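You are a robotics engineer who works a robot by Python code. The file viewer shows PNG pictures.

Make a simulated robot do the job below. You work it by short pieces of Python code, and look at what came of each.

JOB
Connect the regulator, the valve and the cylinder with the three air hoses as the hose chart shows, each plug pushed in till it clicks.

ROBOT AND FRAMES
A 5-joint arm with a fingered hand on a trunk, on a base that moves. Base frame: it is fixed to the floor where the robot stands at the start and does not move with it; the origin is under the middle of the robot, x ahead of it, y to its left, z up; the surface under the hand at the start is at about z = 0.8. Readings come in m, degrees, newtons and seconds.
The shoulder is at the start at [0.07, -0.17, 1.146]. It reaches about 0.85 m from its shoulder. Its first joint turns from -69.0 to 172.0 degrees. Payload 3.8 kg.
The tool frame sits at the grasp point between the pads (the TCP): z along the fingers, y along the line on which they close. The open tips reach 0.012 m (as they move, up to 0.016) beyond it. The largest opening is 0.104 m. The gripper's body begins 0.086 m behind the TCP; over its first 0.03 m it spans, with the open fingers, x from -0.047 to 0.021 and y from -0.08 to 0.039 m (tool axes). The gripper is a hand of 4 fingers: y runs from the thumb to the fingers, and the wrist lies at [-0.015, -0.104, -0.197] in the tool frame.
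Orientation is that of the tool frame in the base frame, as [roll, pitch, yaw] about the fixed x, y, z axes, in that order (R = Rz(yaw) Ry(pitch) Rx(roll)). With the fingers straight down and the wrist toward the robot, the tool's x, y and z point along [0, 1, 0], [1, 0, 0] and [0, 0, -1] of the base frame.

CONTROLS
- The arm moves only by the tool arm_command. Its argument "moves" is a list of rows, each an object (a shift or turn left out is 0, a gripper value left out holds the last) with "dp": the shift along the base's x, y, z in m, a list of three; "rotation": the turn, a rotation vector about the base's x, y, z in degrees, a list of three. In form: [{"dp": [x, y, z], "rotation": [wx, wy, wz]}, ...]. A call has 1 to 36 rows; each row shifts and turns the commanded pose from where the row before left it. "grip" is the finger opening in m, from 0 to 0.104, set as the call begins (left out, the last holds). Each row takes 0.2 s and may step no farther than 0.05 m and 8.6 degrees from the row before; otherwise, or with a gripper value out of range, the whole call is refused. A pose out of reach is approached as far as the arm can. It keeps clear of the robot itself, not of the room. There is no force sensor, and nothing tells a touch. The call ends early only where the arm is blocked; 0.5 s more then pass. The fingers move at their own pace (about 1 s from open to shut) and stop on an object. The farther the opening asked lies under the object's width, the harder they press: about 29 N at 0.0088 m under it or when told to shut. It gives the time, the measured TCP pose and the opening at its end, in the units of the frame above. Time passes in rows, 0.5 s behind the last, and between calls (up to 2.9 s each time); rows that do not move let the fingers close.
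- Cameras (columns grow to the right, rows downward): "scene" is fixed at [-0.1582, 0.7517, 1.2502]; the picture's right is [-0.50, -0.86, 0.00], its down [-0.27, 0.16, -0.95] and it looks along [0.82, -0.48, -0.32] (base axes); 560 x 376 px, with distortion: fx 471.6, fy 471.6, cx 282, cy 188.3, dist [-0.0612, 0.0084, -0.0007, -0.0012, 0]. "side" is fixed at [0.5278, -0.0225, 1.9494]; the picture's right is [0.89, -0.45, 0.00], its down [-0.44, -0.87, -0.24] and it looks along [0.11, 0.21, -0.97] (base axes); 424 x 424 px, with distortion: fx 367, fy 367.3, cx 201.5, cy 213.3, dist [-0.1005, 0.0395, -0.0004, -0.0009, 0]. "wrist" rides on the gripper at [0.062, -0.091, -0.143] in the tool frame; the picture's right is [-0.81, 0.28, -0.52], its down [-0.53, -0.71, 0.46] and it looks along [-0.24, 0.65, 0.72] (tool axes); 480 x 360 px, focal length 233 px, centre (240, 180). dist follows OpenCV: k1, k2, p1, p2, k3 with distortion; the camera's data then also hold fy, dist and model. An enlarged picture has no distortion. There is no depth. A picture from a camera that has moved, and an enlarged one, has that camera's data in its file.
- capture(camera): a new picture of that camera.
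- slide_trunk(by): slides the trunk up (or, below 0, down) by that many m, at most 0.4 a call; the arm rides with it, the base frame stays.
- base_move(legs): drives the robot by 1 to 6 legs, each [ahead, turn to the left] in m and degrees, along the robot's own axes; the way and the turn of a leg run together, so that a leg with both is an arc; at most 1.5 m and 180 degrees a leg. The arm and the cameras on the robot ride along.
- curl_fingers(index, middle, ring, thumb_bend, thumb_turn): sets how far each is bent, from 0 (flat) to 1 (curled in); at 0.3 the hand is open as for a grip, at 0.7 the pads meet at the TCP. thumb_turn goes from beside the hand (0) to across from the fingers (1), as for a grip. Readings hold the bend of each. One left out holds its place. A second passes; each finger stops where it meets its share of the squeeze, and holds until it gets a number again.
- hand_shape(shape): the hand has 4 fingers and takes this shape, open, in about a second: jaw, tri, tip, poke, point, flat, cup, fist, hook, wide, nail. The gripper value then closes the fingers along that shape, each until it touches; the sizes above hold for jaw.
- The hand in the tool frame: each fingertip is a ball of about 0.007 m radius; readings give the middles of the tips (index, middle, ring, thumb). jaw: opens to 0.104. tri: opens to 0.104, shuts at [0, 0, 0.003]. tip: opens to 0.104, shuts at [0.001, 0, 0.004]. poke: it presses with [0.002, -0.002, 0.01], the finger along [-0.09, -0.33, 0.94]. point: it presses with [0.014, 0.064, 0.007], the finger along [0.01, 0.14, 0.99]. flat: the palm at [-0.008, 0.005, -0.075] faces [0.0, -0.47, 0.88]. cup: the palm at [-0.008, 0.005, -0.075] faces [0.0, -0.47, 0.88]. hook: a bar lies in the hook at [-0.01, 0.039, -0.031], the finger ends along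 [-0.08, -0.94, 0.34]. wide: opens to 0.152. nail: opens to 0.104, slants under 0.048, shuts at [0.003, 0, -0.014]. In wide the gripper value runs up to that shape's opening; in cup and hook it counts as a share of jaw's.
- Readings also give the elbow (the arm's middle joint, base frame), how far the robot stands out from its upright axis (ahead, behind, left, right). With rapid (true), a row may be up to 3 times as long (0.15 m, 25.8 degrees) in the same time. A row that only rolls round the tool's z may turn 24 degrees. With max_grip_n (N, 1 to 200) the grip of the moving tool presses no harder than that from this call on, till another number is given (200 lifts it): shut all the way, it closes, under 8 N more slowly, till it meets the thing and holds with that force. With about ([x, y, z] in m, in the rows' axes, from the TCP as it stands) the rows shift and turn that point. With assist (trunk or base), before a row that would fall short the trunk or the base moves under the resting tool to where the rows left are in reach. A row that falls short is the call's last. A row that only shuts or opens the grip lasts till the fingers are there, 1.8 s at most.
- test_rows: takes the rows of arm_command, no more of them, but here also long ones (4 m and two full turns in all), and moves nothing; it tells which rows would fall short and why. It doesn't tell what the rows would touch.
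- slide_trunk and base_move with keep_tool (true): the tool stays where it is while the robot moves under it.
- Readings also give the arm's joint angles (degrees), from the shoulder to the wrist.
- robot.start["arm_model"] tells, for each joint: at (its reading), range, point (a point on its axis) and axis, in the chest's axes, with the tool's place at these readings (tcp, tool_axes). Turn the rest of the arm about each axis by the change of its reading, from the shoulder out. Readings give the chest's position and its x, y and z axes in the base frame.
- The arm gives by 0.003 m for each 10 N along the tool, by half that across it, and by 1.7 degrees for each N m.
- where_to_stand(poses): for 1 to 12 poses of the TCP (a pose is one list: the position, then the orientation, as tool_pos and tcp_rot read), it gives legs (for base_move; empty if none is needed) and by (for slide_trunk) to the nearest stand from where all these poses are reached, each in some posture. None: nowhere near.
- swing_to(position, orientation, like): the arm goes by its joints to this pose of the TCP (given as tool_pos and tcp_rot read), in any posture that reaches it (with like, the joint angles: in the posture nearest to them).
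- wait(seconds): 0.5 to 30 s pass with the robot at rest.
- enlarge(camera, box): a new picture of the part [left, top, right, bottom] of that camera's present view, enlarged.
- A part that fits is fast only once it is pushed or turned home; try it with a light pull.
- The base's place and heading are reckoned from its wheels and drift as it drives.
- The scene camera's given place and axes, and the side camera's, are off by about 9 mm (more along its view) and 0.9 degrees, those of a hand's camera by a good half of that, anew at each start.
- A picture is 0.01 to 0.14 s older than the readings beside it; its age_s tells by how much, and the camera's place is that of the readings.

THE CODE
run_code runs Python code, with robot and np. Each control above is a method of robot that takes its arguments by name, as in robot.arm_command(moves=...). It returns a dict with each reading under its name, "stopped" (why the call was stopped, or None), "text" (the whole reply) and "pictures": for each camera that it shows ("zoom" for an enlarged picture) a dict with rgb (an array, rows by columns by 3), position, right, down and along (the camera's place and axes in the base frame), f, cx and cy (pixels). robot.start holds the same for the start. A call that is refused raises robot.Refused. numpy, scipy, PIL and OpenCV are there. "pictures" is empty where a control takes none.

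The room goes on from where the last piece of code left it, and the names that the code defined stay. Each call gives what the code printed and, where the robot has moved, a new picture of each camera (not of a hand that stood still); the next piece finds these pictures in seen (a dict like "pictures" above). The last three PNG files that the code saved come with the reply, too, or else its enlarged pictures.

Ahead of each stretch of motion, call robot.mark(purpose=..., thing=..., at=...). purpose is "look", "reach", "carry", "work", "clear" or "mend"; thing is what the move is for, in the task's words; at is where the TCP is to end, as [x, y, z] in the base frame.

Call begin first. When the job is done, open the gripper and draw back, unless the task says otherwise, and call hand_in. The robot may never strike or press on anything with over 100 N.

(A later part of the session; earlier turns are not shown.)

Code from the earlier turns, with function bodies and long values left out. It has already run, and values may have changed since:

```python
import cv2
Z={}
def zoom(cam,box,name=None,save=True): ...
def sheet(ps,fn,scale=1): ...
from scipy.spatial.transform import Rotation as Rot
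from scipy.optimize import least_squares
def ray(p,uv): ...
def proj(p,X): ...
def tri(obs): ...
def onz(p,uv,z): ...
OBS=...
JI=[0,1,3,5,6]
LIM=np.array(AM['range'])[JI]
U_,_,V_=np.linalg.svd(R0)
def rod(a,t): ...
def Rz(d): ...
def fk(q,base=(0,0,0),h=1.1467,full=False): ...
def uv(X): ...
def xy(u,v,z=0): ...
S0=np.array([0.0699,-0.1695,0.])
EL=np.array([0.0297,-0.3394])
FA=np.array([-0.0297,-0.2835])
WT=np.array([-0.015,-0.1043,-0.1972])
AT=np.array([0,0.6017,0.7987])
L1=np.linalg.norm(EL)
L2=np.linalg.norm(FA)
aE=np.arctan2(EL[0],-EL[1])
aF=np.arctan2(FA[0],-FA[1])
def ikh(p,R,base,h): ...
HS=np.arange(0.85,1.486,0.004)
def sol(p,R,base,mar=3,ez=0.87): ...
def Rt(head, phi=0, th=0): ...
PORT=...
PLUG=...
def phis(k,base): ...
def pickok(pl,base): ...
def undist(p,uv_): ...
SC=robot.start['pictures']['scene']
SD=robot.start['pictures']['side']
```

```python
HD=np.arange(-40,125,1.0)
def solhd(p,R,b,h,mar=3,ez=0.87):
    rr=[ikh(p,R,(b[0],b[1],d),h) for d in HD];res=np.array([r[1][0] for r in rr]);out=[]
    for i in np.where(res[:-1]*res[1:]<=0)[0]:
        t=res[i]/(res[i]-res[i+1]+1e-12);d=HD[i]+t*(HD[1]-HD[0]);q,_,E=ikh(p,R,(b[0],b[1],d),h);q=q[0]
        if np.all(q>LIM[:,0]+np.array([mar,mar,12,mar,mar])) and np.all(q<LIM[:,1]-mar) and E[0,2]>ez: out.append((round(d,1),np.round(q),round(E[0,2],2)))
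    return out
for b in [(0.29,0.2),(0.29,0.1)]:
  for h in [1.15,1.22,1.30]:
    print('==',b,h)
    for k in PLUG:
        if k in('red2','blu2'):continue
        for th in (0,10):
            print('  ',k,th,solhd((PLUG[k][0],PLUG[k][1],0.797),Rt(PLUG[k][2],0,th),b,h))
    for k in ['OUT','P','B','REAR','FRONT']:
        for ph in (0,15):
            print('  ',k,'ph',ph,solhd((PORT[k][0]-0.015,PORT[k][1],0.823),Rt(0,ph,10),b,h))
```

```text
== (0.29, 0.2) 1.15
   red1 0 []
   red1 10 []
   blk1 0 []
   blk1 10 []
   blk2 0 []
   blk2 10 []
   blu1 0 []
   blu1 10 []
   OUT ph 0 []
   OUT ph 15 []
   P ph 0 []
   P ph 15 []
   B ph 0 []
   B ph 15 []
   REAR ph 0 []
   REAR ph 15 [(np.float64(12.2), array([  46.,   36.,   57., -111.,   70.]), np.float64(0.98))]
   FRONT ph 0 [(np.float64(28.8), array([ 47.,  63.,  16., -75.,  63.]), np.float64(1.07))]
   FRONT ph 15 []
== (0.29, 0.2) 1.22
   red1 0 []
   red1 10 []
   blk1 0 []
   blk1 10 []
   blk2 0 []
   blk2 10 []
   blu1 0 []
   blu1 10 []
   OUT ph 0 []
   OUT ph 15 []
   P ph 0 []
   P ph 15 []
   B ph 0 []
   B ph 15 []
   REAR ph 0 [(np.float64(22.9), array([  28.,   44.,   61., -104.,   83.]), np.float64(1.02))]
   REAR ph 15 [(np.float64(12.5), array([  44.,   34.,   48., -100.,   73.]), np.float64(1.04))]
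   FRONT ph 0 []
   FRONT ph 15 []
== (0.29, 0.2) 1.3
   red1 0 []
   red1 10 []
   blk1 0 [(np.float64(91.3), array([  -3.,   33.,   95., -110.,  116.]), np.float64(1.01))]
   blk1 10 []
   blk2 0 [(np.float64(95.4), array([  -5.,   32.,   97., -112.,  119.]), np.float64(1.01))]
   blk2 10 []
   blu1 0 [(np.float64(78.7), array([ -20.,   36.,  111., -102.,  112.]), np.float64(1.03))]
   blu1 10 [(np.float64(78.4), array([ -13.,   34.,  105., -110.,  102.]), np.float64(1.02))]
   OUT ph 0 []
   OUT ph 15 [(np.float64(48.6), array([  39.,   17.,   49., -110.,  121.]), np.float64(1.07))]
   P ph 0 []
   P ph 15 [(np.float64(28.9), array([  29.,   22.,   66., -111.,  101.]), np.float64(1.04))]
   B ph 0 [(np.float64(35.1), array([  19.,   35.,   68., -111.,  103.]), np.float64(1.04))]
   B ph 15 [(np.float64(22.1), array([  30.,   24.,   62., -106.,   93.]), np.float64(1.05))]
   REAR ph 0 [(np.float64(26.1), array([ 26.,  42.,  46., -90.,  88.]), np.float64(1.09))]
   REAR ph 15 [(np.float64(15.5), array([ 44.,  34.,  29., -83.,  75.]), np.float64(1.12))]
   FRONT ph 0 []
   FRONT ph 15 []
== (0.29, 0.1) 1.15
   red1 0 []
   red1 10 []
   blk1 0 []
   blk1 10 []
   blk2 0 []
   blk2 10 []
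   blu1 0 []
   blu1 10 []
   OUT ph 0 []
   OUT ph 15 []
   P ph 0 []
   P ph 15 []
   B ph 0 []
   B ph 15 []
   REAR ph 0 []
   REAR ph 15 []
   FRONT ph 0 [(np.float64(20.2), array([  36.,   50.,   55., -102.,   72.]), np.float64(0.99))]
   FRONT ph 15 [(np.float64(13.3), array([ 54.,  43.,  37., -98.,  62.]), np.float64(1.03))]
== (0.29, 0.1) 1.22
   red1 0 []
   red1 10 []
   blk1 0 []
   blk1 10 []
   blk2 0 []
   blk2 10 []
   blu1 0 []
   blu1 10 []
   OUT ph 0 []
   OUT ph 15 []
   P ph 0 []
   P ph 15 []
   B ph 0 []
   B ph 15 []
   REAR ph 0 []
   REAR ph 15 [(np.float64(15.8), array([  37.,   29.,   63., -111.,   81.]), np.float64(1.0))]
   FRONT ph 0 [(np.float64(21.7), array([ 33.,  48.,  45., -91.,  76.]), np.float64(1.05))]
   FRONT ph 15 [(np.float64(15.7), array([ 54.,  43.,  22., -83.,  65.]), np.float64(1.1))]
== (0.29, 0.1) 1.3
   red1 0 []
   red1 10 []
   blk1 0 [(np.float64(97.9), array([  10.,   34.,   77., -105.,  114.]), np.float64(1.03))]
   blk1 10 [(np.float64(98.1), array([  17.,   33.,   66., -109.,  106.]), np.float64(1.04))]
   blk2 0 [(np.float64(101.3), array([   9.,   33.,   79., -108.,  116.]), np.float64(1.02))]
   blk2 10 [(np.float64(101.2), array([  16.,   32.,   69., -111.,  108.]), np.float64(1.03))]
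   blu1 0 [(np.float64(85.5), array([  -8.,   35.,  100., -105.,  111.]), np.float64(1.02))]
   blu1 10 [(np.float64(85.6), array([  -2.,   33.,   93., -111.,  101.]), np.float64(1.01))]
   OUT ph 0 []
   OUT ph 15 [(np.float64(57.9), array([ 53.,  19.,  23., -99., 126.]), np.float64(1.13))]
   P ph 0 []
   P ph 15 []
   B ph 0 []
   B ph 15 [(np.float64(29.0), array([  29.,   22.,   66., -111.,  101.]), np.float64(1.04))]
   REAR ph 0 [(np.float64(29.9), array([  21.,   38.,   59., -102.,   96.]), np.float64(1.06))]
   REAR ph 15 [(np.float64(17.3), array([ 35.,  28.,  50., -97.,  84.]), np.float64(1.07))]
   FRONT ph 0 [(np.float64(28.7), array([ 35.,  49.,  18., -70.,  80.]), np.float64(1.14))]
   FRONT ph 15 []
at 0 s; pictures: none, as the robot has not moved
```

```python
HD=np.arange(-40,125,2.0)
def f(s): return ' '.join(f'hd{d:.0f} q{q.astype(int).tolist()}' for d,q,e in s)
for b in [(0.31,0.15),(0.31,0.05)]:
  for h in [1.33,1.38,1.44]:
    print('==',b,h)
    for k in ['red1','red2','blk1','blu1']:
        print('  ',k,' | '.join(f'th{th} '+f(solhd((PLUG[k][0],PLUG[k][1],0.797),Rt(PLUG[k][2],0,th),b,h,1)) for th in (-5,0,5,10)))
    for k in ['OUT','P','B','REAR','FRONT']:
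        print('  ',k,' | '.join(f'ph{ph} '+f(solhd((PORT[k][0]-0.015,PORT[k][1],0.823),Rt(0,ph,5),b,h)) for ph in (-10,0,10,20)))
```

```text
== (0.31, 0.15) 1.33
   red1 th-5  | th0  | th5  | th10 
   red2 th-5  | th0  | th5  | th10 
   blk1 th-5 hd98 q[-4, 33, 88, -102, 125] | th0 hd97 q[1, 32, 84, -105, 119] | th5 hd97 q[4, 31, 80, -107, 114] | th10 hd96 q[8, 30, 75, -109, 110]
   blu1 th-5 hd88 q[-24, 36, 106, -96, 125] | th0 hd86 q[-19, 34, 104, -100, 117] | th5 hd86 q[-15, 33, 101, -104, 111] | th10 hd85 q[-11, 32, 98, -108, 106]
   OUT ph-10 hd77 q[35, 33, 30, -110, 135] | ph0 hd68 q[34, 27, 42, -110, 134] | ph10 hd59 q[35, 20, 48, -108, 131] | ph20 hd49 q[37, 13, 51, -102, 128]
   P ph-10  | ph0  | ph10 hd38 q[19, 23, 74, -111, 114] | ph20 hd28 q[24, 16, 71, -106, 108]
   B ph-10  | ph0 hd38 q[12, 32, 74, -110, 113] | ph10 hd30 q[18, 26, 73, -106, 106] | ph20 hd20 q[25, 18, 68, -102, 99]
   REAR ph-10 hd34 q[7, 43, 62, -95, 107] | ph0 hd26 q[17, 37, 60, -93, 98] | ph10 hd17 q[27, 31, 55, -90, 89] | ph20 hd7 q[39, 23, 42, -85, 80]
   FRONT ph-10  | ph0  | ph10  | ph20 
== (0.31, 0.15) 1.38
   red1 th-5 hd5 q[17, 20, 58, -109, 155] | th0 hd2 q[22, 19, 52, -108, 151] | th5 hd-1 q[27, 17, 45, -107, 146] | th10 hd-3 q[32, 16, 35, -105, 142]
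   red2 th-5 hd1 q[13, 20, 65, -111, 156] | th0 hd-2 q[17, 18, 60, -111, 151] | th5 hd-4 q[21, 16, 54, -111, 146] | th10 hd-7 q[26, 15, 46, -110, 141]
   blk1 th-5 hd102 q[-5, 32, 78, -93, 128] | th0 hd100 q[0, 31, 74, -95, 122] | th5 hd99 q[4, 30, 69, -97, 117] | th10 hd99 q[8, 29, 64, -99, 112]
   blu1 th-5 hd93 q[-27, 35, 96, -87, 130] | th0 hd91 q[-21, 33, 94, -91, 122] | th5 hd89 q[-16, 32, 91, -95, 115] | th10 hd89 q[-12, 31, 88, -98, 110]
   OUT ph-10  | ph0  | ph10 hd61 q[38, 21, 32, -94, 132] | ph20 hd51 q[39, 13, 35, -90, 128]
   P ph-10 hd56 q[11, 32, 58, -108, 128] | ph0 hd48 q[14, 28, 62, -105, 122] | ph10 hd39 q[19, 23, 64, -101, 116] | ph20 hd29 q[24, 16, 61, -96, 109]
   B ph-10 hd49 q[6, 35, 61, -103, 123] | ph0 hd41 q[11, 31, 64, -100, 116] | ph10 hd32 q[18, 25, 63, -97, 108] | ph20 hd21 q[25, 17, 58, -92, 100]
   REAR ph-10 hd38 q[8, 41, 48, -84, 110] | ph0 hd29 q[17, 37, 48, -82, 101] | ph10 hd20 q[28, 31, 41, -79, 91] | ph20 hd11 q[43, 24, 22, -70, 81]
   FRONT ph-10  | ph0  | ph10  | ph20 
== (0.31, 0.15) 1.44
   red1 th-5 hd8 q[22, 20, 35, -92, 157] | th0 hd5 q[29, 19, 24, -88, 152] | th5  | th10 
   red2 th-5 hd4 q[16, 19, 45, -96, 157] | th0 hd1 q[22, 18, 38, -95, 152] | th5 hd-2 q[28, 17, 28, -92, 147] | th10 
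   blk1 th-5 hd106 q[-4, 30, 62, -80, 132] | th0 hd104 q[1, 29, 57, -82, 125] | th5 hd103 q[6, 29, 51, -84, 120] | th10 hd103 q[11, 28, 44, -84, 115]
   blu1 th-5 hd101 q[-28, 33, 82, -75, 137] | th0 hd97 q[-22, 31, 80, -79, 127] | th5 hd95 q[-17, 30, 77, -83, 120] | th10 hd93 q[-12, 29, 73, -86, 114]
   OUT ph-10  | ph0  | ph10  | ph20 
   P ph-10 hd61 q[15, 31, 36, -91, 130] | ph0 hd52 q[17, 28, 44, -90, 125] | ph10 hd42 q[21, 22, 47, -87, 118] | ph20 hd31 q[27, 16, 43, -81, 110]
   B ph-10 hd54 q[10, 33, 41, -88, 125] | ph0 hd44 q[14, 30, 46, -86, 119] | ph10 hd34 q[20, 25, 46, -83, 111] | ph20 hd24 q[28, 18, 39, -77, 101]
   REAR ph-10  | ph0  | ph10  | ph20 
   FRONT ph-10  | ph0  | ph10  | ph20 
== (0.31, 0.05) 1.33
   red1 th-5  | th0  | th5  | th10 
   red2 th-5  | th0  | th5  | th10 
   blk1 th-5 hd104 q[10, 34, 67, -97, 122] | th0 hd104 q[15, 34, 62, -98, 117] | th5 hd104 q[19, 33, 56, -99, 112] | th10 hd105 q[23, 34, 48, -99, 108]
   blu1 th-5 hd93 q[-10, 35, 94, -98, 121] | th0 hd92 q[-6, 33, 91, -101, 115] | th5 hd92 q[-2, 32, 87, -104, 110] | th10 hd92 q[1, 32, 83, -107, 105]
   OUT ph-10  | ph0  | ph10  | ph20 hd59 q[52, 15, 20, -89, 133]
   P ph-10  | ph0  | ph10  | ph20 hd36 q[26, 14, 68, -107, 116]
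   B ph-10  | ph0  | ph10 hd38 q[19, 23, 74, -111, 114] | ph20 hd28 q[24, 16, 71, -106, 108]
   REAR ph-10 hd40 q[6, 40, 69, -105, 114] | ph0 hd32 q[13, 35, 69, -103, 106] | ph10 hd23 q[22, 28, 66, -99, 98] | ph20 hd13 q[31, 20, 58, -95, 89]
   FRONT ph-10 hd30 q[11, 45, 50, -84, 101] | ph0 hd22 q[22, 40, 47, -82, 91] | ph10 hd14 q[35, 34, 37, -78, 81] | ph20 
== (0.31, 0.05) 1.38
   red1 th-5  | th0  | th5  | th10 
   red2 th-5  | th0  | th5  | th10 
   blk1 th-5 hd108 q[11, 33, 55, -86, 125] | th0 hd107 q[15, 33, 48, -87, 120] | th5 hd107 q[21, 33, 40, -87, 115] | th10 hd109 q[26, 34, 29, -85, 110]
   blu1 th-5 hd97 q[-12, 34, 84, -89, 125] | th0 hd96 q[-7, 32, 81, -92, 118] | th5 hd95 q[-3, 31, 77, -95, 113] | th10 hd94 q[1, 31, 73, -97, 108]
   OUT ph-10  | ph0  | ph10  | ph20 
   P ph-10 hd64 q[18, 31, 48, -108, 132] | ph0 hd56 q[20, 26, 55, -106, 128] | ph10 hd47 q[23, 21, 58, -102, 123] | ph20 hd37 q[26, 14, 58, -97, 117]
   B ph-10 hd56 q[11, 32, 58, -108, 128] | ph0 hd48 q[14, 28, 62, -105, 123] | ph10 hd39 q[19, 23, 64, -101, 116] | ph20 hd29 q[24, 16, 61, -96, 109]
   REAR ph-10 hd43 q[6, 38, 57, -95, 117] | ph0 hd34 q[13, 34, 58, -93, 109] | ph10 hd25 q[21, 28, 55, -89, 100] | ph20 hd15 q[32, 20, 46, -84, 91]
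   FRONT ph-10 hd36 q[13, 45, 31, -70, 104] | ph0 hd27 q[25, 41, 28, -68, 93] | ph10  | ph20 
== (0.31, 0.05) 1.44
   red1 th-5 hd11 q[15, 14, 50, -101, 166] | th0 hd8 q[20, 12, 45, -100, 161] | th5 hd4 q[25, 11, 37, -98, 156] | th10 hd1 q[33, 9, 23, -94, 151]
   red2 th-5 hd8 q[10, 13, 59, -104, 167] | th0 hd4 q[14, 11, 55, -104, 161] | th5 hd1 q[18, 10, 49, -103, 156] | th10 hd-2 q[23, 8, 41, -102, 151]
   blk1 th-5 hd114 q[15, 33, 29, -68, 128] | th0  | th5  | th10 
   blu1 th-5 hd102 q[-12, 32, 69, -77, 130] | th0 hd100 q[-7, 31, 66, -80, 122] | th5 hd99 q[-2, 30, 61, -82, 116] | th10 hd99 q[2, 29, 56, -84, 111]
   OUT ph-10  | ph0  | ph10  | ph20 
   P ph-10  | ph0 hd59 q[24, 26, 33, -89, 130] | ph10 hd50 q[26, 21, 39, -87, 125] | ph20 hd39 q[30, 14, 38, -82, 118]
   B ph-10 hd61 q[15, 31, 36, -91, 130] | ph0 hd52 q[17, 27, 44, -90, 125] | ph10 hd42 q[21, 22, 47, -87, 118] | ph20 hd31 q[27, 16, 43, -81, 110]
   REAR ph-10 hd49 q[10, 37, 33, -78, 120] | ph0 hd39 q[16, 33, 38, -77, 111] | ph10 hd29 q[25, 28, 35, -73, 102] | ph20 
   FRONT ph-10  | ph0  | ph10  | ph20
at 0 s; pictures: none, as the robot has not moved
```

```python
PR={}  # name:(prior mean, sigma)
def par(n,m,s): PR[n]=(m,s)
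for c,sp,sr in [('scene',0.007,0.7),('side',0.007,0.7),('wrist',0.004,0.4)]:
    for i in range(3): par(f'{c}_t{i}',0,sp); par(f'{c}_r{i}',0,sr)
par('z0',0.785,0.03)
def comp(n,X,w,d,h,hp):
    par(n+'_x',X[0],0.05);par(n+'_y',X[1],0.05);par(n+'_yaw',12.7,5);par(n+'_w',w,0.02);par(n+'_d',d,0.02);par(n+'_h',h,0.02);par(n+'_hp',hp,0.02)
comp('reg',(0.81,0.555),0.06,0.05,0.07,0.04);comp('val',(0.88,0.25),0.14,0.05,0.07,0.04);comp('cyl',(0.965,-0.077),0.05,0.06,0.07,0.04)
par('val_p',0.05,0.01);par('cyl_p',0.093,0.01);par('val_o',0,0.005)
def mpoint(n,P):
    # 'reg:OUT', 'val:tfl', 'cyl:R:tfl', 'pt:name' (free, plug height), 'fr:name'
    s=n.split(':');c=s[0]
    if c=='pt': return np.array([P[s[1]+'_x'],P[s[1]+'_y'],P['z0']+P['prad']])
    if c=='fr': return np.array([P[s[1]+'_x'],P[s[1]+'_y'],P[s[1]+'_z']])
    off=0;k=s[-1]
    if c=='cyl': off={'R':1,'F':-1}[s[1]]*P['cyl_p']
    if k in('port','OUT','A','P','B'):
        l=[0,off+{'P':1,'B':-1}.get(k,0)*P['val_p'],P[c+'_hp']]
    else:
        l=[0 if k[1]=='f' else P[c+'_d'],off+(0.5 if k[2]=='l' else -0.5)*P[c+'_w']+(P['val_o'] if c=='val' else 0),P[c+'_h'] if k[0]=='t' else 0]
    return Rz(P[c+'_yaw'])@np.array(l)+np.array([P[c+'_x'],P[c+'_y'],P['z0']])
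PN={'OUT':'reg:OUT','P':'val:P','A':'val:A','B':'val:B','REAR':'cyl:R:port','FRONT':'cyl:F:port'}
par('prad',0.008,0.0003)
META={} # picture name -> (camera, station, shot)
for n in Z: META[n]=({'s':'scene','t':'side','w':'wrist'}[n[0]],0,0)
STN={0:np.zeros(2)}
def rv(P,pre): return Rot.from_rotvec(np.radians([P[pre+str(i)] for i in range(3)])).as_matrix()
def tv(P,pre): return np.array([P[pre+str(i)] for i in range(3)])
def stT(st,P):
    # reported frame -> true frame
    if st==0: return np.eye(3),np.zeros(3)
    R=Rz(P[f'st{st}_a']);c=np.r_[STN[st],0];return R,c-R@c+np.array([P[f'st{st}_x'],P[f'st{st}_y'],0])
def camT(n,P):
    p=Z[n];c,st,sh=META[n]
    R=np.c_[p['right'],p['down'],p['along']];o=np.array(p['position'])
    o=o+R@tv(P,c+'_t');R=R@rv(P,c+'_r')
    if c=='wrist':
        if f'sh{sh}_t0' in P: o=o+tv(P,f'sh{sh}_t');R=rv(P,f'sh{sh}_r')@R
        Rs,ts=stT(st,P);o=Rs@o+ts;R=Rs@R
    return o,R
def cor(n,P):
    o,R=camT(n,P);p=Z[n];return dict(position=o,right=R[:,0],down=R[:,1],along=R[:,2],f=p['f'],cx=p['cx'],cy=p['cy'],rgb=p['rgb'])
def newshot(sh,st=0.0007,sr=0.12):
    for i in range(3): par(f'sh{sh}_t{i}',0,st);par(f'sh{sh}_r{i}',0,sr)
newshot(0)
OB=[]
def ob(pic,pre,d,s=1.5):
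    for k,v in d.items(): OB.append((pic,pre+k,np.array(v,float),s))
for k,o in OBS.items():
    if k in PN:
        for pic,v in o: OB.append((pic,PN[k],np.array(v,float),1.0))
    else:
        X=tri(o)[0];par(k+'_x',X[0],0.05);par(k+'_y',X[1],0.05)
        for pic,v in o: OB.append((pic,'pt:'+k,np.array(v,float),2.0))
ob('s_cyl','cyl:R:',dict(tbl=(62,158),tfl=(153,185),tfr=(243,159),tbr=(156,135),bfl=(151,335),bfr=(240,305),bbl=(62,306)),2)
ob('s_cyl','cyl:F:',dict(tbl=(311,94),tfl=(396,115),tfr=(477,93),tbr=(392,74),bfl=(393,256),bfr=(470,231)),2)
ob('t_cyl','cyl:R:',dict(tbl=(112,37),tbr=(171,100),tfr=(112,151),tfl=(54,87),bfl=(30,104),bfr=(85,165)),2)
ob('t_cyl','cyl:F:',dict(tbl=(285,221),tbr=(346,287),tfr=(288,339),tfl=(226,273),bfl=(191,281),bfr=(249,343)),2)
ob('w_cyl','cyl:R:',dict(tfl=(50,77),tfr=(155,136),tbl=(78,26),tbr=(180,83),bfl=(20,173),bfr=(116,219)),2)
ob('w_cyl','cyl:F:',dict(tfl=(322,228),tfr=(398,272),tbl=(329,174),tbr=(402,217),bfl=(271,295),bfr=(342,331)),2)
ob('s_val','val:',dict(tbl=(70,132),tfl=(157,164),tfr=(435,88),bfl=(163,337),bfr=(436,250),bbl=(77,299)),2)
ob('t_val','val:',dict(tbl=(141,40),tfl=(65,101),tfr=(245,296),tbr=(322,234),bfl=(50,149),bfr=(221,335)),2)
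ob('w_val','val:',dict(tfr=(260,66),bfr=(261,222),tbr=(326,9)),2.5)
ob('s_reg','reg:',dict(tbl=(125,110),tfl=(202,155),tfr=(383,104),bfl=(221,352),bfr=(399,296),bbl=(147,301)),2)
ob('t_reg','reg:',dict(tfl=(128,187),tfr=(208,272),tbr=(288,209),bfr=(206,335),bfl=(131,254),bbr=(281,279)),2)
# fingertips (known from readings)
def Rrep(r): return Rot.from_euler('xyz',r['tcp_rot'],degrees=True).as_matrix()
ft=np.array(robot.start['tool_pos'])+np.array(robot.start['fingertips'])@Rrep(robot.start).T
for nm,X in zip(['idx0','mid0','rng0','thb0'],ft):
    for a,x in zip('xyz',X): par(f'{nm}_{a}',x,0.0015)
ob('s_hand2','fr:',dict(idx0=(76,280),thb0=(307,328),rng0=(134,266)),3)
ob('w_hand2','fr:',dict(idx0=(125,212),mid0=(188,260),rng0=(261,290)),4)
ob('w_hand','fr:',dict(thb0=(123,321)),3)
EXTRA=[]
PV={}
def BA(verbose=True,thr=2.5):
    global PV,COV,PNAMES
    names=list(PR);m=np.array([PR[n][0] for n in names]);s=np.array([PR[n][1] for n in names])
    x0=np.array([(PV.get(n,PR[n][0])-PR[n][0])/PR[n][1] for n in names])
    def res(x,det=False):
        P=dict(zip(names,m+s*x));cs={};ps={};r=[]
        for pic,n,v,sg in OB:
            if pic not in cs: cs[pic]=cor(pic,P)
            if n not in ps: ps[n]=mpoint(n,P)
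            r.append((proj(cs[pic],ps[n])-v)/sg)
        if det: return r
        return np.concatenate([x]+r+[np.atleast_1d(e(P)) for e in EXTRA])
    o=least_squares(res,x0,method='lm' ,max_nfev=15*len(x0))
    PV=dict(zip(names,m+s*o.x));COV=np.linalg.inv(o.jac.T@o.jac)*np.outer(s,s);PNAMES=names
    if verbose:
        print('cost',2*o.cost,'n',len(o.fun)-len(x0))
        for (pic,n,v,sg),r in zip(OB,res(o.x,True)):
            if np.linalg.norm(r)>thr: print('  outlier',pic,n,r*sg)
def show(pre):
    for p in pre: print(' '.join(f'{n}={PV[n]:.4f}({np.sqrt(COV[i,i]):.4f})' for i,n in enumerate(PNAMES) if n.startswith(p)))
import time;t=time.time();BA();print(time.time()-t)
show(['scene','side','wrist','z0','reg','val','cyl'])
```

```text
cost 80.07550978214354 n 202
  outlier w_cyl cyl:R:tbr [-5.3296 -0.1886]
0.9525701999664307
scene_t0=0.0046(0.0050) scene_r0=0.5448(0.1011) scene_t1=-0.0030(0.0022) scene_r1=0.6945(0.2166) scene_t2=-0.0018(0.0053) scene_r2=-0.2683(0.1134)
side_t0=0.0021(0.0042) side_r0=-0.0418(0.2186) side_t1=-0.0009(0.0046) side_r1=0.0064(0.2050) side_t2=-0.0030(0.0040) side_r2=-0.5094(0.2275)
wrist_t0=-0.0044(0.0012) wrist_r0=-0.0855(0.2247) wrist_t1=-0.0018(0.0014) wrist_r1=0.4310(0.2053) wrist_t2=0.0041(0.0019) wrist_r2=0.0731(0.2092)
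z0=0.8005(0.0019)
reg_x=0.8029(0.0034) reg_y=0.5423(0.0032) reg_yaw=13.9860(0.5096) reg_w=0.0686(0.0007) reg_d=0.0584(0.0009) reg_h=0.0741(0.0006) reg_hp=0.0385(0.0005)
val_x=0.8752(0.0027) val_y=0.2398(0.0021) val_yaw=13.5994(0.3096) val_w=0.1497(0.0009) val_d=0.0584(0.0007) val_h=0.0739(0.0006) val_hp=0.0384(0.0004) val_p=0.0500(0.0003) val_o=0.0001(0.0003)
cyl_x=0.9523(0.0025) cyl_y=-0.0815(0.0017) cyl_yaw=13.4554(0.2677) cyl_w=0.0632(0.0005) cyl_d=0.0590(0.0006) cyl_h=0.0738(0.0006) cyl_hp=0.0387(0.0005) cyl_p=0.0899(0.0005)
at 0 s; pictures: none, as the robot has not moved
```

```python
OB[:]=[o for o in OB if not(o[0]=='w_cyl' and o[1]=='cyl:R:tbr')]
BA(False)
TH=13.5
Z['sc0']=SC;META['sc0']=('scene',0,0);Z['sd0']=SD;META['sd0']=('side',0,0)
def C(n): return cor(n,PV)
z0=PV['z0']
for k in PN: print(k,uv(mpoint(PN[k],PV)))
zp=z0+0.008
for nm,pic,pts in [('red1','w_red',[(353,110),(300,107.5),(189,100),(148,96)]),('red2','w_red',[(353,250),(297,249),(180,246),(136,246)]),
  ('red1','t_red',[(312,220),(288,204),(246,178),(229,168)]),('red2','t_red',[(270,287),(247,270),(204,242),(186,232)]),
  ('blk1','t_blk',[(232,99),(236,121),(243,166),(246,179)]),('blk2','t_blk',[(160,107),(165,130),(175,175),(179,190)]),
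  ('blu1','t_blu',[(220,105),(226,127),(237,171),(241,187)]),('blu2','t_blu',[(146,115),(155,140),(169,184),(175,201)]),
  ('blk1','s_blk',[(98,170),(151,166),(254,160),(292,156)]),('blk2','s_blk',[(70,244),(128,243),(235,241),(275,239)]),
  ('blu1','s_blu',[(124,166),(171,162),(257,156),(289,151)]),('blu2','s_blu',[(128,215),(176,215),(265,216),(297,215)])]:
    X=np.array([uv(onz(C(pic),p,zp)) for p in pts]);d=X[0]-X[3]
    print(nm,pic,(X[1]+X[2])/2,'head %.1f'%np.degrees(np.arctan2(d[1],d[0])),np.linalg.norm(np.diff(X,axis=0),axis=1))
for p in [(55,133),(285,424),(215,21),(424,338)]: print(uv(onz(C('sd0'),undist(SD,p),z0)))
for p in [(510,197),(330,153)]: print(uv(onz(C('sc0'),undist(SC,p),z0)))
print('shelf',uv(tri([(C('s_mid'),(150,115)),(C('t_mid'),(94,168))])[0]),uv(tri([(C('s_mid'),(517,34)),(C('t_mid'),(263,348))])[0]))
print('chart bl',uv(tri([(C('s_mid'),(162,105)),(C('t_mid'),(106,169))])[0]),'top',uv(tri([(C('sc0'),undist(SC,(109,64))),(C('t_mid'),(203,19))])[0]))
print('knob',uv(tri([(C('s_mid'),(88,107)),(C('t_reg'),(211,110))])[0]),'gauge',uv(tri([(C('s_mid'),(113,180)),(C('t_reg'),(165,202))])[0]))
print('silencer',uv(tri([(C('s_val'),(126,71)),(C('t_val'),(154,62))])[0]))
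for px in [(207,138),(273,300),(120,163),(190,360),(275,33),(412,70),(158,88)]: print(px,[onz(C('t_rob2') if 't_rob2' in Z else C('t_rob'),px,z)[:2] for z in (0.15,0.25)]) if 't_rob2' in Z else None
```

```text
OUT [0.9073 0.3398 0.839 ]
P [0.907  0.0789 0.8389]
A [0.9071 0.0289 0.8389]
B [ 0.9072 -0.0211  0.8389]
REAR [ 0.907  -0.2116  0.8392]
FRONT [ 0.907  -0.3914  0.8392]
red1 w_red [ 0.6906 -0.2362  0.8085] head -73.5 [0.0137 0.027  0.0095]
red2 w_red [ 0.6526 -0.2467  0.8085] head -73.7 [0.0138 0.0271 0.0096]
red1 t_red [ 0.6912 -0.2362  0.8085] head -71.9 [0.0145 0.0249 0.01  ]
red2 t_red [ 0.6528 -0.2469  0.8085] head -72.8 [0.0142 0.0257 0.0104]
blk1 t_blk [0.7371 0.5186 0.8085] head 61.9 [0.0148 0.0299 0.0087]
blk2 t_blk [0.7021 0.5399 0.8085] head 65.0 [0.0156 0.0302 0.0101]
blu1 t_blu [0.766  0.3638 0.8085] head 65.0 [0.0142 0.028  0.0101]
blu2 t_blu [0.7307 0.3826 0.8085] head 69.3 [0.0165 0.0285 0.011 ]
blk1 s_blk [0.737  0.5192 0.8085] head 54.1 [0.014  0.0276 0.0101]
blk2 s_blk [0.7037 0.5387 0.8085] head 48.8 [0.0152 0.028  0.0103]
blu1 s_blu [0.7644 0.3639 0.8085] head 57.6 [0.0143 0.0264 0.0099]
blu2 s_blu [0.7318 0.3808 0.8085] head 46.5 [0.0145 0.0271 0.0096]
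[0.4823 0.6149 0.8005]
[ 0.4751 -0.5757  0.8005]
[1.2131 0.6168 0.8005]
[ 0.9704 -0.6809  0.8005]
[ 0.4811 -0.6565  0.8005]
[ 1.2099 -0.6778  0.8005]
shelf [0.9899 0.257  0.922 ] [ 0.9893 -0.1992  0.9209]
chart bl [1.0036 0.2386 0.9251] top [1.16   0.2395 1.1849]
knob [0.937  0.3393 0.9593] gauge [0.9056 0.339  0.9051]
silencer [0.9523 0.084  0.8987]
(207, 138) [array([-0.097 ,  0.1438]), array([-0.0623,  0.1345])]
(273, 300) [array([-0.0916, -0.1433]), array([-0.0572, -0.1367])]
(120, 163) [array([-0.2444,  0.171 ]), array([-0.2015,  0.1602])]
(190, 360) [array([-0.2467, -0.1674]), array([-0.2037, -0.1594])]
(275, 33) [array([0.0734, 0.2558]), array([0.0987, 0.2403])]
(412, 70) [array([0.2633, 0.0925]), array([0.2781, 0.086 ])]
(158, 88) [array([-0.1432,  0.2585]), array([-0.1059,  0.2429])]
at 0 s; pictures: none, as the robot has not moved
```

```python
for nm,a,b in [('blk1',('t_blk',[(232,99),(246,179)]),('s_blk',[(98,170),(292,156)])),('blk2',('t_blk',[(160,107),(179,190)]),('s_blk',[(70,244),(275,239)])),
 ('blu1',('t_blu',[(220,105),(241,187)]),('s_blu',[(124,166),(289,151)])),('blu2',('t_blu',[(146,115),(175,201)]),('s_blu',[(128,215),(297,215)])),
 ('red1',('w_red',[(353,110),(148,96)]),('s_red',[(251,111),(209,146)])),('red2',('w_red',[(353,250),(136,246)]),('s_red',[(339,126),(300,163)]))]:
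    X=[uv(tri([(C(a[0]),a[1][i]),(C(b[0]),b[1][i])])[0]) for i in (0,1)];d=X[0]-X[1]
    print(nm,X[0],X[1],'len %.4f head %.1f pitch %.1f'%(np.linalg.norm(d),np.degrees(np.arctan2(d[1],d[0])),np.degrees(np.arcsin(d[2]/np.linalg.norm(d)))))
PORT={k:uv(mpoint(PN[k],PV)) for k in PN}
def resid(p,R,b,h):
    q,r,E=ikh(p,R,b,h);return q[0],r[0],E[0]
def okq(q,mar=3): return np.all(q>LIM[:,0]+np.array([mar,mar,10,mar,mar])) and np.all(q<LIM[:,1]-mar)
def scan1(fun,xs,b,h,mar=3):
    rr=[resid(*fun(x),b,h) for x in xs];r=np.array([a[1] for a in rr]);out=[]
    for i in np.where(r[:-1]*r[1:]<=0)[0]:
        x=xs[i]+(xs[i+1]-xs[i])*r[i]/(r[i]-r[i+1]+1e-12);q,_,E=resid(*fun(x),b,h)
        if okq(q,mar): out.append((x,q))
    return out
def fphi(k,back,th): return lambda ph:(PORT[k]-np.array([back,0,0]),Rt(0,ph,th))
def fth(pl): return lambda th:((pl[0],pl[1],0.812),Rt(pl[2],0,th))
PLUG={'red1':(0.691,-0.236,-73),'red2':(0.653,-0.247,-73.5),'blk1':(0.737,0.519,62),'blk2':(0.702,0.54,65),'blu1':(0.766,0.364,65),'blu2':(0.731,0.382,69)}
for ub in (0.28,0.31,0.34,0.37):
 for vb in (0.0,0.05,0.1,0.15):
  for h in (1.33,1.36,1.39,1.42):
   for hd in (0,4,8,12,16):
    b=(ub,vb,hd)
    r1=scan1(fth(PLUG['red1']),np.arange(-20,1,4.),b,h,2)
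    if not r1: continue
    A=scan1(fphi('A',0.013,-8),np.arange(-10,51,6.),b,h);F=scan1(fphi('FRONT',0.013,-8),np.arange(-16,51,6.),b,h)
    if A or F: print(b,h,'red1 th %.0f'%r1[0][0],r1[0][1].round(),'A',[(round(x),q.round().tolist()) for x,q in A],'F',[(round(x),q.round().tolist()) for x,q in F])
```

```text
blk1 [0.7505 0.5429 0.8107] [0.7265 0.4986 0.8066] len 0.0505 head 61.5 pitch 4.7
blk2 [0.714  0.5635 0.8146] [0.6922 0.5187 0.8057] len 0.0506 head 64.0 pitch 10.2
blu1 [0.7772 0.3883 0.8103] [0.7559 0.3425 0.8068] len 0.0506 head 65.0 pitch 3.9
blu2 [0.7396 0.4073 0.816 ] [0.7223 0.3606 0.8047] len 0.0511 head 69.6 pitch 12.8
red1 [ 0.6982 -0.2624  0.8083] [ 0.6851 -0.214   0.8078] len 0.0502 head -74.8 pitch 0.6
red2 [ 0.6596 -0.273   0.8091] [ 0.6462 -0.2245  0.8084] len 0.0504 head -74.6 pitch 0.8
(0.28, 0.0, 12) 1.42 red1 th -5 [  16.   12.   58. -110.  170.] A [(41, [36.0, -3.0, 38.0, -66.0, 109.0])] F []
(0.28, 0.05, 8) 1.42 red1 th -3 [  20.   14.   52. -107.  163.] A [(40, [36.0, -2.0, 37.0, -66.0, 104.0])] F []
(0.28, 0.05, 12) 1.42 red1 th -9 [  15.   16.   57. -108.  169.] A [(38, [33.0, 1.0, 44.0, -70.0, 107.0])] F []
(0.28, 0.1, 4) 1.39 red1 th -1 [  22.   17.   54. -111.  156.] A [(39, [35.0, -2.0, 46.0, -75.0, 100.0])] F []
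(0.28, 0.1, 8) 1.39 red1 th -8 [  17.   19.   60. -111.  163.] A [(37, [32.0, 1.0, 52.0, -77.0, 102.0])] F []
(0.28, 0.1, 12) 1.39 red1 th -14 [  12.   21.   65. -111.  169.] A [(34, [29.0, 5.0, 57.0, -80.0, 105.0])] F []
(0.28, 0.1, 8) 1.42 red1 th -6 [  20.   18.   49. -104.  162.] A [(37, [34.0, 1.0, 41.0, -69.0, 102.0])] F []
(0.28, 0.1, 12) 1.42 red1 th -12 [  15.   20.   55. -104.  168.] A [(35, [31.0, 4.0, 47.0, -72.0, 105.0])] F []
(0.28, 0.15, 4) 1.39 red1 th -4 [  23.   21.   49. -106.  154.] A [(36, [34.0, 2.0, 48.0, -76.0, 98.0])] F []
(0.28, 0.15, 8) 1.39 red1 th -11 [  17.   23.   56. -107.  161.] A [(33, [31.0, 5.0, 54.0, -78.0, 100.0])] F []
(0.28, 0.15, 12) 1.39 red1 th -17 [  12.   25.   61. -107.  168.] A [(31, [28.0, 9.0, 58.0, -81.0, 103.0])] F []
(0.28, 0.15, 4) 1.42 red1 th -1 [ 30.  20.  32. -96. 152.] A [(36, [37.0, 2.0, 37.0, -67.0, 98.0])] F []
(0.28, 0.15, 8) 1.42 red1 th -9 [ 21.  22.  44. -99. 160.] A [(34, [33.0, 5.0, 44.0, -71.0, 100.0])] F []
(0.28, 0.15, 12) 1.42 red1 th -15 [  15.   24.   50. -100.  167.] A [(31, [29.0, 8.0, 49.0, -73.0, 103.0])] F []
(0.31, 0.0, 8) 1.42 red1 th -1 [  13.   10.   63. -113.  166.] A [(44, [30.0, -7.0, 47.0, -69.0, 106.0])] F [(15, [30.0, 25.0, 38.0, -62.0, 90.0])]
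(0.31, 0.05, 8) 1.42 red1 th -5 [  13.   14.   62. -110.  165.] A [(41, [28.0, -3.0, 52.0, -73.0, 104.0])] F []
(0.31, 0.1, 4) 1.42 red1 th -3 [  17.   16.   55. -107.  158.] A [(40, [29.0, -2.0, 50.0, -72.0, 100.0])] F []
(0.31, 0.1, 8) 1.42 red1 th -9 [  12.   18.   60. -107.  165.] A [(37, [26.0, 1.0, 55.0, -75.0, 102.0])] F []
(0.31, 0.15, 0) 1.39 red1 th -1 [  21.   19.   54. -109.  151.] A [(38, [29.0, -1.0, 56.0, -79.0, 95.0])] F []
(0.31, 0.15, 4) 1.39 red1 th -8 [  15.   21.   61. -110.  158.] A [(36, [27.0, 2.0, 61.0, -81.0, 98.0])] F []
(0.31, 0.15, 8) 1.39 red1 th -14 [  10.   23.   66. -109.  165.] A [(33, [24.0, 5.0, 65.0, -83.0, 101.0])] F []
(0.31, 0.15, 4) 1.42 red1 th -5 [  18.   20.   50. -102.  157.] A [(36, [28.0, 2.0, 52.0, -74.0, 98.0])] F []
(0.31, 0.15, 8) 1.42 red1 th -12 [  13.   22.   56. -103.  164.] A [(33, [25.0, 5.0, 57.0, -76.0, 101.0])] F []
(0.34, 0.05, 4) 1.42 red1 th -1 [  10.   12.   67. -113.  161.] A [(44, [23.0, -6.0, 58.0, -75.0, 101.0])] F [(14, [29.0, 26.0, 38.0, -60.0, 86.0])]
(0.34, 0.05, 8) 1.42 red1 th -6 [   6.   14.   71. -112.  167.] A [(41, [21.0, -3.0, 63.0, -77.0, 104.0])] F [(11, [23.0, 29.0, 44.0, -62.0, 91.0])]
(0.34, 0.1, 4) 1.42 red1 th -5 [  10.   16.   65. -109.  161.] A [(40, [22.0, -2.0, 61.0, -77.0, 100.0])] F []
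(0.34, 0.1, 8) 1.42 red1 th -10 [   6.   18.   69. -109.  167.] A [(37, [20.0, 1.0, 65.0, -79.0, 103.0])] F [(9, [31.0, 32.0, 28.0, -52.0, 86.0])]
(0.34, 0.15, 0) 1.39 red1 th -4 [  13.   19.   65. -112.  154.] A [(38, [23.0, -1.0, 66.0, -83.0, 95.0])] F []
(0.34, 0.15, 4) 1.39 red1 th -10 [   8.   21.   70. -112.  161.] A [(36, [20.0, 2.0, 70.0, -84.0, 98.0])] F []
(0.34, 0.15, 8) 1.39 red1 th -16 [   3.   23.   74. -111.  168.] A [(33, [18.0, 5.0, 74.0, -86.0, 101.0])] F [(6, [34.0, 36.0, 24.0, -50.0, 83.0])]
(0.34, 0.15, 0) 1.42 red1 th -2 [  16.   18.   55. -105.  153.] A [(38, [24.0, -1.0, 59.0, -76.0, 95.0])] F []
(0.34, 0.15, 4) 1.42 red1 th -8 [  10.   20.   61. -105.  160.] A [(36, [21.0, 2.0, 63.0, -78.0, 98.0])] F []
(0.34, 0.15, 8) 1.42 red1 th -14 [   6.   22.   65. -105.  167.] A [(33, [19.0, 5.0, 67.0, -80.0, 101.0])] F []
(0.37, 0.1, 0) 1.42 red1 th -1 [   8.   15.   68. -111.  156.] A [(43, [18.0, -5.0, 67.0, -78.0, 96.0])] F [(13, [30.0, 26.0, 35.0, -56.0, 82.0])]
(0.37, 0.1, 4) 1.42 red1 th -6 [   4.   16.   72. -111.  163.] A [(40, [16.0, -2.0, 70.0, -80.0, 100.0])] F [(9, [24.0, 30.0, 41.0, -58.0, 87.0])]
(0.37, 0.1, 8) 1.42 red1 th -12 [  -0.   18.   75. -110.  169.] A [(38, [14.0, 0.0, 74.0, -81.0, 103.0])] F [(6, [18.0, 33.0, 46.0, -59.0, 92.0])]
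(0.37, 0.15, 4) 1.39 red1 th -13 [   2.   22.   78. -113.  164.] A [(36, [15.0, 2.0, 79.0, -87.0, 98.0])] F [(6, [26.0, 34.0, 40.0, -58.0, 84.0])]
(0.37, 0.15, 0) 1.42 red1 th -5 [   9.   19.   65. -107.  156.] A [(38, [18.0, -1.0, 68.0, -79.0, 95.0])] F []
(0.37, 0.15, 4) 1.42 red1 th -11 [   4.   21.   69. -107.  163.] A [(36, [15.0, 2.0, 72.0, -81.0, 98.0])] F []
(0.37, 0.15, 8) 1.42 red1 th -16 [  -1.   22.   72. -106.  170.] A [(33, [13.0, 5.0, 75.0, -82.0, 102.0])] F [(5, [27.0, 35.0, 28.0, -48.0, 87.0])]
at 0 s; pictures: none, as the robot has not moved
```

```python
def drive(b,legs):
    x,y,t=b
    for l,a in legs:
        ar=np.radians(a);c=l*np.sinc(ar/2/np.pi);x+=c*np.cos(np.radians(t)+ar/2);y+=c*np.sin(np.radians(t)+ar/2);t+=a
    return np.array([x,y,t])
tg=xy(0.35,0.105);hdg=TH+6
o=least_squares(lambda x:(drive((0,0,0),[(x[0],x[1]),(x[0],hdg-x[1])])[:2]-tg[:2]),[0.18,49])
legs=[[float(o.x[0]),float(o.x[1])],[float(o.x[0]),float(hdg-o.x[1])]];print(legs)
r1=mpoint('pt:red1',PV)
robot.mark(purpose='reach',thing='red hose plug',at=[float(v) for v in r1])
r=robot.slide_trunk(by=0.273);print(r['text'])
r=robot.base_move(legs=legs);print(r['text']);LAST=r
```

```text
[[0.187523067666967, 50.54890628419015], [0.187523067666967, -31.048906284190153]]
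time_s: 3.9
tool_pos: [0.6358, -0.1614, 1.3008]
tcp_rot: [180.0, 0.5, 89.6]
opening: 0.1038
shape: jaw
bend: [0.3, 0.3, 0.3, 0.3, 0.97]
fingertips: [[0.0064, 0.0575, 0.0023], [-0.011, 0.0591, 0.0047], [-0.0278, 0.0599, 0.0003], [0.0001, -0.0587, 0.0022]]
joint angles: [57.4, 0.7, 0.0, 94.7, 0.0, -115.1, -0.3]
elbow: [0.373, -0.1753, 1.2603]
trunk travel left (down, up): [-0.871, 0.069]
robot x, y, heading: [-0.0, -0.0008, -0.1]
stands out: [0.712, 0.272, 0.309, 0.309]
chest position: [-0.0007, 0.0006, 1.4192]
chest axes: [[1.0, 0.0, -0.0002], [0.0, 1.0, 0.0002], [0.0002, -0.0002, 1.0]]
time_s: 8.6
tool_pos: [0.9702, 0.225, 1.301]
tcp_rot: [-179.9, 0.5, 108.3]
opening: 0.1038
shape: jaw
bend: [0.3, 0.3, 0.3, 0.3, 0.97]
fingertips: [[0.0064, 0.0575, 0.0023], [-0.011, 0.0591, 0.0047], [-0.0278, 0.0599, 0.0003], [0.0001, -0.0587, 0.0022]]
joint angles: [57.5, 0.7, 0.0, 94.7, 0.0, -115.2, -0.3]
elbow: [0.7252, 0.1292, 1.26]
trunk travel left (down, up): [-0.872, 0.068]
robot x, y, heading: [0.3209, 0.172, 18.6]
stands out: [0.712, 0.272, 0.309, 0.309]
chest position: [0.3175, 0.1751, 1.4187]
chest axes: [[0.9478, 0.3189, -0.0005], [-0.3189, 0.9478, 0.0006], [0.0007, -0.0004, 1.0]]
at 9 s; pictures: scene, wrist, side
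```

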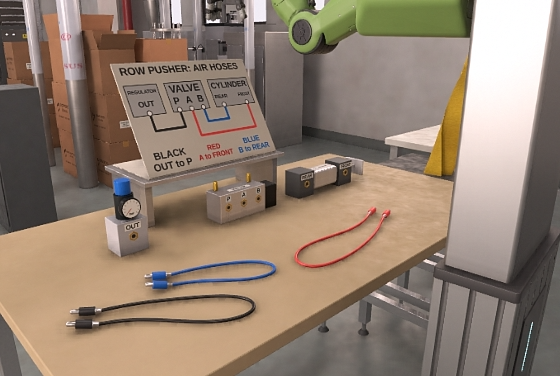

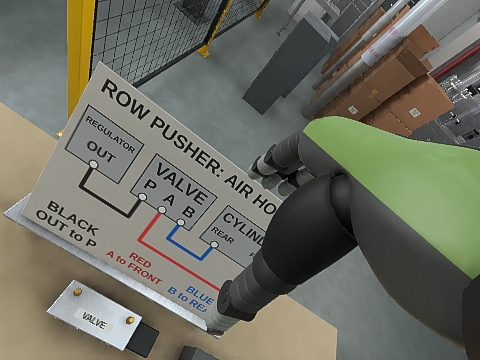

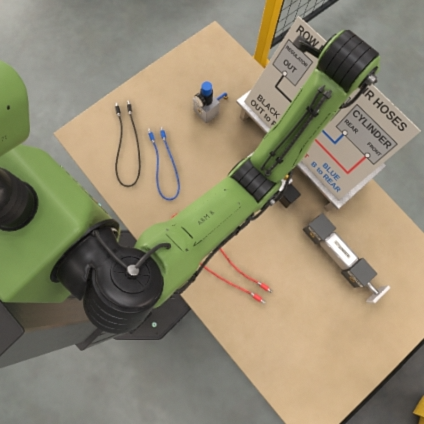

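```python
SHOTS={}
def qof(r): return np.array(r['joint angles'])[JI]
def shot(sh,st,r,pic):
    SHOTS[sh]=dict(r={k:v for k,v in r.items() if k not in('pictures','text')},cam={k:v for k,v in pic.items() if k!='rgb'},st=st)
    Z[f'W{sh}']=pic;META[f'W{sh}']=('wrist',st,sh)
shot(0,0,robot.start,robot.start['pictures']['wrist']);shot(1,1,LAST,seen['wrist'])
for sh,s in SHOTS.items():
    r=s['r'];c=s['cam'];R=Rrep(r);Rc=np.c_[c['right'],c['down'],c['along']]
    print(sh,'cam in tool (reading)',R.T@(c['position']-np.array(r['tool_pos'])),'\n',(R.T@Rc).T)
    p,Rf=fk(qof(r),(0,0,0),0);Rch=np.array(r['chest axes']).T
    print('   FK tcp',np.array(r['chest position'])+Rch@p,r['tool_pos'], 'rot diff',np.degrees(Rot.from_matrix((Rch@Rf).T@R).as_rotvec()))
def wz(name,box,sh,st):
    zoom('wrist',box,name);META[name]=('wrist',st,sh)
wz('w1_val',[40,265,166,360],1,1)
print(Z['w1_val']['position'],seen['wrist']['position'])
```

```text
0 cam in tool (reading) [ 0.0621 -0.0885 -0.1433] 
 [[-0.8093  0.2773 -0.518 ]
 [-0.5348 -0.7126  0.4542]
 [-0.2431  0.6445  0.7249]]
   FK tcp [ 0.635  -0.1616  1.0289] [0.6336, -0.1617, 1.0287] rot diff [0.0035 0.0561 0.0488]
1 cam in tool (reading) [ 0.0611 -0.0904 -0.1432] 
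 [[-0.8107  0.2729 -0.518 ]
 [-0.5317 -0.7132  0.4566]
 [-0.2448  0.6456  0.7234]]
   FK tcp [0.9709 0.2249 1.3005] [0.9702, 0.225, 1.301] rot diff [ 0.0784  0.0275 -0.0548]
[0.865  0.2559 1.4438] [0.865  0.2559 1.4438]
at 9 s; pictures: 032_zoom.png
```

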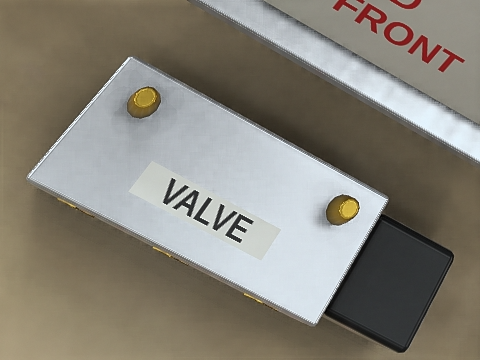

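```python
print([SHOTS[i]['cam'][k][2] for i in (0,1) for k in('right','down','along')])
def newstation(st,c,s=0.01,sa=1.0):
    STN[st]=np.array(c[:2],float);par(f'st{st}_x',0,s);par(f'st{st}_y',0,s);par(f'st{st}_a',0,sa)
newstation(1,(0.319,0.174));newshot(1)
ob('w1_val','val:',dict(tbl=(131,56),tfl=(26,179),tfr=(315,327),tbr=(390,200)),2)
BA();show(['st1'])
ST=1
def w2r(X,st=None):
    R,t=stT(ST if st is None else st,PV);return R.T@(np.array(X)-t)
def r2w(X,st=None):
    R,t=stT(ST if st is None else st,PV);return R@np.array(X)+t
def dh(): return 0 if ST==0 else PV[f'st{ST}_a']
BASE=(0.3185,0.174,18.6);H=1.419
def solve1(fun,lo,hi,step=3,mar=1,base=None,h=None):
    return scan1(fun,np.arange(lo,hi+step,step),BASE if base is None else base,H if h is None else h,mar)
def T(u,v,z): return w2r(xy(u,v,z))
pk=T(0.6905,-0.2345,0.8115);hk=-74.8+TH-dh()
s=solve1(lambda th:(pk,Rt(hk,0,th)),-25,10);print(s)
for dz in (0.02,0.04,0.06,0.08):
    print(dz,solve1(lambda th:(pk+[0,0,dz],Rt(hk,0,th)),-25,10,mar=-5),solve1(lambda th:(pk+[0,0,dz],Rt(hk,8,th)),-25,10,mar=-5))
qa=qof(LAST);qb=solve1(lambda th:(pk+[0,0,0.06],Rt(hk,8,th)),-25,10)[0][1]
CT=np.array([0.0618,-0.0905,-0.1432]);CR=np.array([[-0.810,0.275,-0.518],[-0.533,-0.713,0.455],[-0.244,0.645,0.724]]).T
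U_,_,V_=np.linalg.svd(CR);CR=U_@V_
def vcam(p,R):
    Rc=R@CR;return dict(position=p+R@CT,right=Rc[:,0],down=Rc[:,1],along=Rc[:,2],f=233,cx=240,cy=180)
for t in np.linspace(0,1,11):
    q=qa+(qb-qa)*t;p,R=fk(q,BASE,H);c=vcam(p,R)
    print('%.1f'%t,q.round(),uv(p),'cam',uv(c['position']),[(k,proj(c,w2r(mpoint(n,PV))).round().tolist()) for k,n in [('A','val:A'),('REAR',PN['REAR']),('FRONT',PN['FRONT']),('red1','pt:red1')]])
```

```text
[np.float64(0.525), np.float64(-0.4495), np.float64(-0.7228), np.float64(0.5246), np.float64(-0.4507), np.float64(-0.7224)]
cost 72.85281410490563 n 208
st1_x=-0.0008(0.0029) st1_y=0.0046(0.0043) st1_a=0.4776(0.3510)
[(np.float64(-8.524172467955006), array([   6.2996,   16.7602,   69.0602, -110.1062,  166.1381]))]
0.02 [(np.float64(-9.437657777087296), array([   4.9701,   17.3538,   74.7206, -114.3237,  166.601 ]))] [(np.float64(-14.0613870838332), array([  -0.9689,   17.6413,   83.5291, -109.2679,  172.039 ]))]
0.04 [(np.float64(-10.310173836322896), array([   3.9689,   17.977 ,   79.8558, -118.3457,  166.9694]))] [(np.float64(-14.932164025876244), array([  -1.7214,   18.294 ,   88.1947, -113.124 ,  172.4935]))]
0.06 [] [(np.float64(-15.794984585502617), array([  -2.232 ,   18.967 ,   92.5428, -116.9006,  172.8803]))]
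0.08 [] []
Traceback (most recent call last):
  File "code21", line 21, in <module>
    qa=qof(LAST);qb=solve1(lambda th:(pk+[0,0,0.06],Rt(hk,8,th)),-25,10)[0][1]
                    ~~~~~~~~~~~~~~~~~~~~~~~~~~~~~~~~~~~~~~~~~~~~~~~~~~~~^^^
IndexError: list index out of range
at 9 s; pictures: none, as the robot has not moved
```

```python
def ikb(p,R,qs,wp=1000,wr=(1,1,1),mar=2,base=None,h=None):
    base=BASE if base is None else base;h=H if h is None else h
    def f(q):
        pp,RR=fk(q,base,h);return np.r_[(pp-p)*wp,np.degrees(Rot.from_matrix(R.T@RR).as_rotvec())*np.array(wr)]
    lo=LIM[:,0]+mar;hi=LIM[:,1]-mar
    o=least_squares(f,np.clip(qs,lo+.01,hi-.01),bounds=(lo,hi));return o.x
def desc(q,base=None,h=None):
    p,R=fk(q,BASE if base is None else base,H if h is None else h);x=R[:,0];y=R[:,1]
    return 'q %s uvz %s head %.1f th %.1f phi %.1f'%(np.round(q,1),uv(r2w(p)),np.degrees(np.arctan2(x[1],x[0]))+dh()-TH,-np.degrees(np.arcsin(x[2])),np.degrees(np.arctan2(-y[2],-R[2,2])))
qg=s[0][1];Rg=fk(qg,BASE,H)[1]
for dz in (0,0.015,0.03,0.045,0.06,0.08):
    print(desc(ikb(pk+[0,0,dz],Rg,qg)))
qb=ikb(pk+[0,0,0.04],Rg,qg);qa=qof(LAST)
CT=np.array([0.0618,-0.0905,-0.1432]);CR=np.array([[-0.810,0.275,-0.518],[-0.533,-0.713,0.455],[-0.244,0.645,0.724]]).T
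U_,_,V_=np.linalg.svd(CR);CR=U_@V_
def vcam(p,R):
    Rc=R@CR;return dict(position=p+R@CT,right=Rc[:,0],down=Rc[:,1],along=Rc[:,2],f=233,cx=240,cy=180)
for t in np.linspace(0,1,11):
    q=qa+(qb-qa)*t;p,R=fk(q,BASE,H);c=vcam(p,R)
    print('%.1f'%t,q.round(),uv(p),'cam',uv(c['position']),[(k,proj(c,w2r(mpoint(n,PV))).round().tolist()) for k,n in [('A','val:A'),('REAR',PN['REAR']),('FRONT',PN['FRONT']),('red1','pt:red1')]])
```

```text
q [   6.3   16.8   69.  -110.1  166.1] uvz [ 0.6905 -0.2345  0.8115] head -74.8 th -8.5 phi 0.0
q [   5.    17.2   73.8 -113.   166.2] uvz [ 0.6906 -0.2345  0.8262] head -74.4 th -9.1 phi 0.4
q [   0.9   18.    82.4 -113.   167. ] uvz [ 0.6908 -0.2349  0.8397] head -73.2 th -11.2 phi 4.4
q [  -2.4   18.8   89.5 -113.   167.6] uvz [ 0.6908 -0.2351  0.8538] head -72.2 th -13.1 phi 7.9
q [  -5.2   19.7   95.6 -113.   168.3] uvz [ 0.6907 -0.2352  0.8683] head -71.5 th -14.7 phi 10.9
q [  -8.3   20.9  102.7 -113.   169.2] uvz [ 0.6906 -0.2353  0.8877] head -70.6 th -16.8 phi 14.4
0.0 [  58.    1.   95. -115.   -0.] [ 0.9973 -0.0093  1.3012] cam [0.9019 0.0462 1.4438] [('A', [85.0, 330.0]), ('REAR', [188.0, 384.0]), ('FRONT', [254.0, 419.0]), ('red1', [127.0, 555.0])]
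0.1 [  52.    2.   94. -115.   16.] [ 0.9892 -0.0175  1.2435] cam [0.9265 0.0388 1.4029] [('A', [138.0, 314.0]), ('REAR', [248.0, 336.0]), ('FRONT', [315.0, 348.0]), ('red1', [235.0, 472.0])]
0.2 [  46.    4.   93. -115.   33.] [ 0.9775 -0.0285  1.1872] cam [0.9477 0.0234 1.3573] [('A', [169.0, 294.0]), ('REAR', [282.0, 284.0]), ('FRONT', [349.0, 278.0]), ('red1', [300.0, 398.0])]
0.3 [  40.    6.   92. -115.   50.] [ 0.9619 -0.0431  1.1324] cam [0.9625 0.0003 1.3075] [('A', [183.0, 277.0]), ('REAR', [295.0, 234.0]), ('FRONT', [361.0, 209.0]), ('red1', [335.0, 331.0])]
0.4 [  34.    8.   92. -114.   67.] [ 0.9415 -0.0616  1.0793] cam [ 0.9681 -0.0297  1.2547] [('A', [181.0, 269.0]), ('REAR', [289.0, 189.0]), ('FRONT', [350.0, 144.0]), ('red1', [349.0, 271.0])]
0.5 [  28.   10.   91. -114.   84.] [ 0.9155 -0.0844  1.0283] cam [ 0.9625 -0.0651  1.2013] [('A', [167.0, 277.0]), ('REAR', [264.0, 155.0]), ('FRONT', [318.0, 85.0]), ('red1', [346.0, 221.0])]
0.6 [  22.   11.   90. -114.  100.] [ 0.8832 -0.1111  0.9805] cam [ 0.9444 -0.1039  1.15  ] [('A', [148.0, 314.0]), ('REAR', [221.0, 136.0]), ('FRONT', [262.0, 36.0]), ('red1', [330.0, 182.0])]
0.7 [  16.   13.   90. -114.  117.] [ 0.8439 -0.1412  0.9373] cam [ 0.9141 -0.1438  1.1034] [('A', [131.0, 395.0]), ('REAR', [160.0, 146.0]), ('FRONT', [176.0, 8.0]), ('red1', [303.0, 160.0])]
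0.8 [  10.   15.   89. -113.  134.] [ 0.7979 -0.1739  0.9001] cam [ 0.8727 -0.1825  1.0639] [('A', [137.0, 555.0]), ('REAR', [81.0, 206.0]), ('FRONT', [51.0, 15.0]), ('red1', [271.0, 158.0])]
0.9 [   5.   17.   88. -113.  151.] [ 0.7454 -0.2081  0.8703] cam [ 0.8223 -0.2176  1.0331] [('A', [213.0, 901.0]), ('REAR', [-17.0, 366.0]), ('FRONT', [-134.0, 95.0]), ('red1', [242.0, 182.0])]
1.0 [  -1.   19.   87. -113.  167.] [ 0.6877 -0.2425  0.8491] cam [ 0.7655 -0.2473  1.0117] [('A', [649.0, 2169.0]), ('REAR', [-164.0, 839.0]), ('FRONT', [-454.0, 363.0]), ('red1', [227.0, 238.0])]
at 9 s; pictures: none, as the robot has not moved
```

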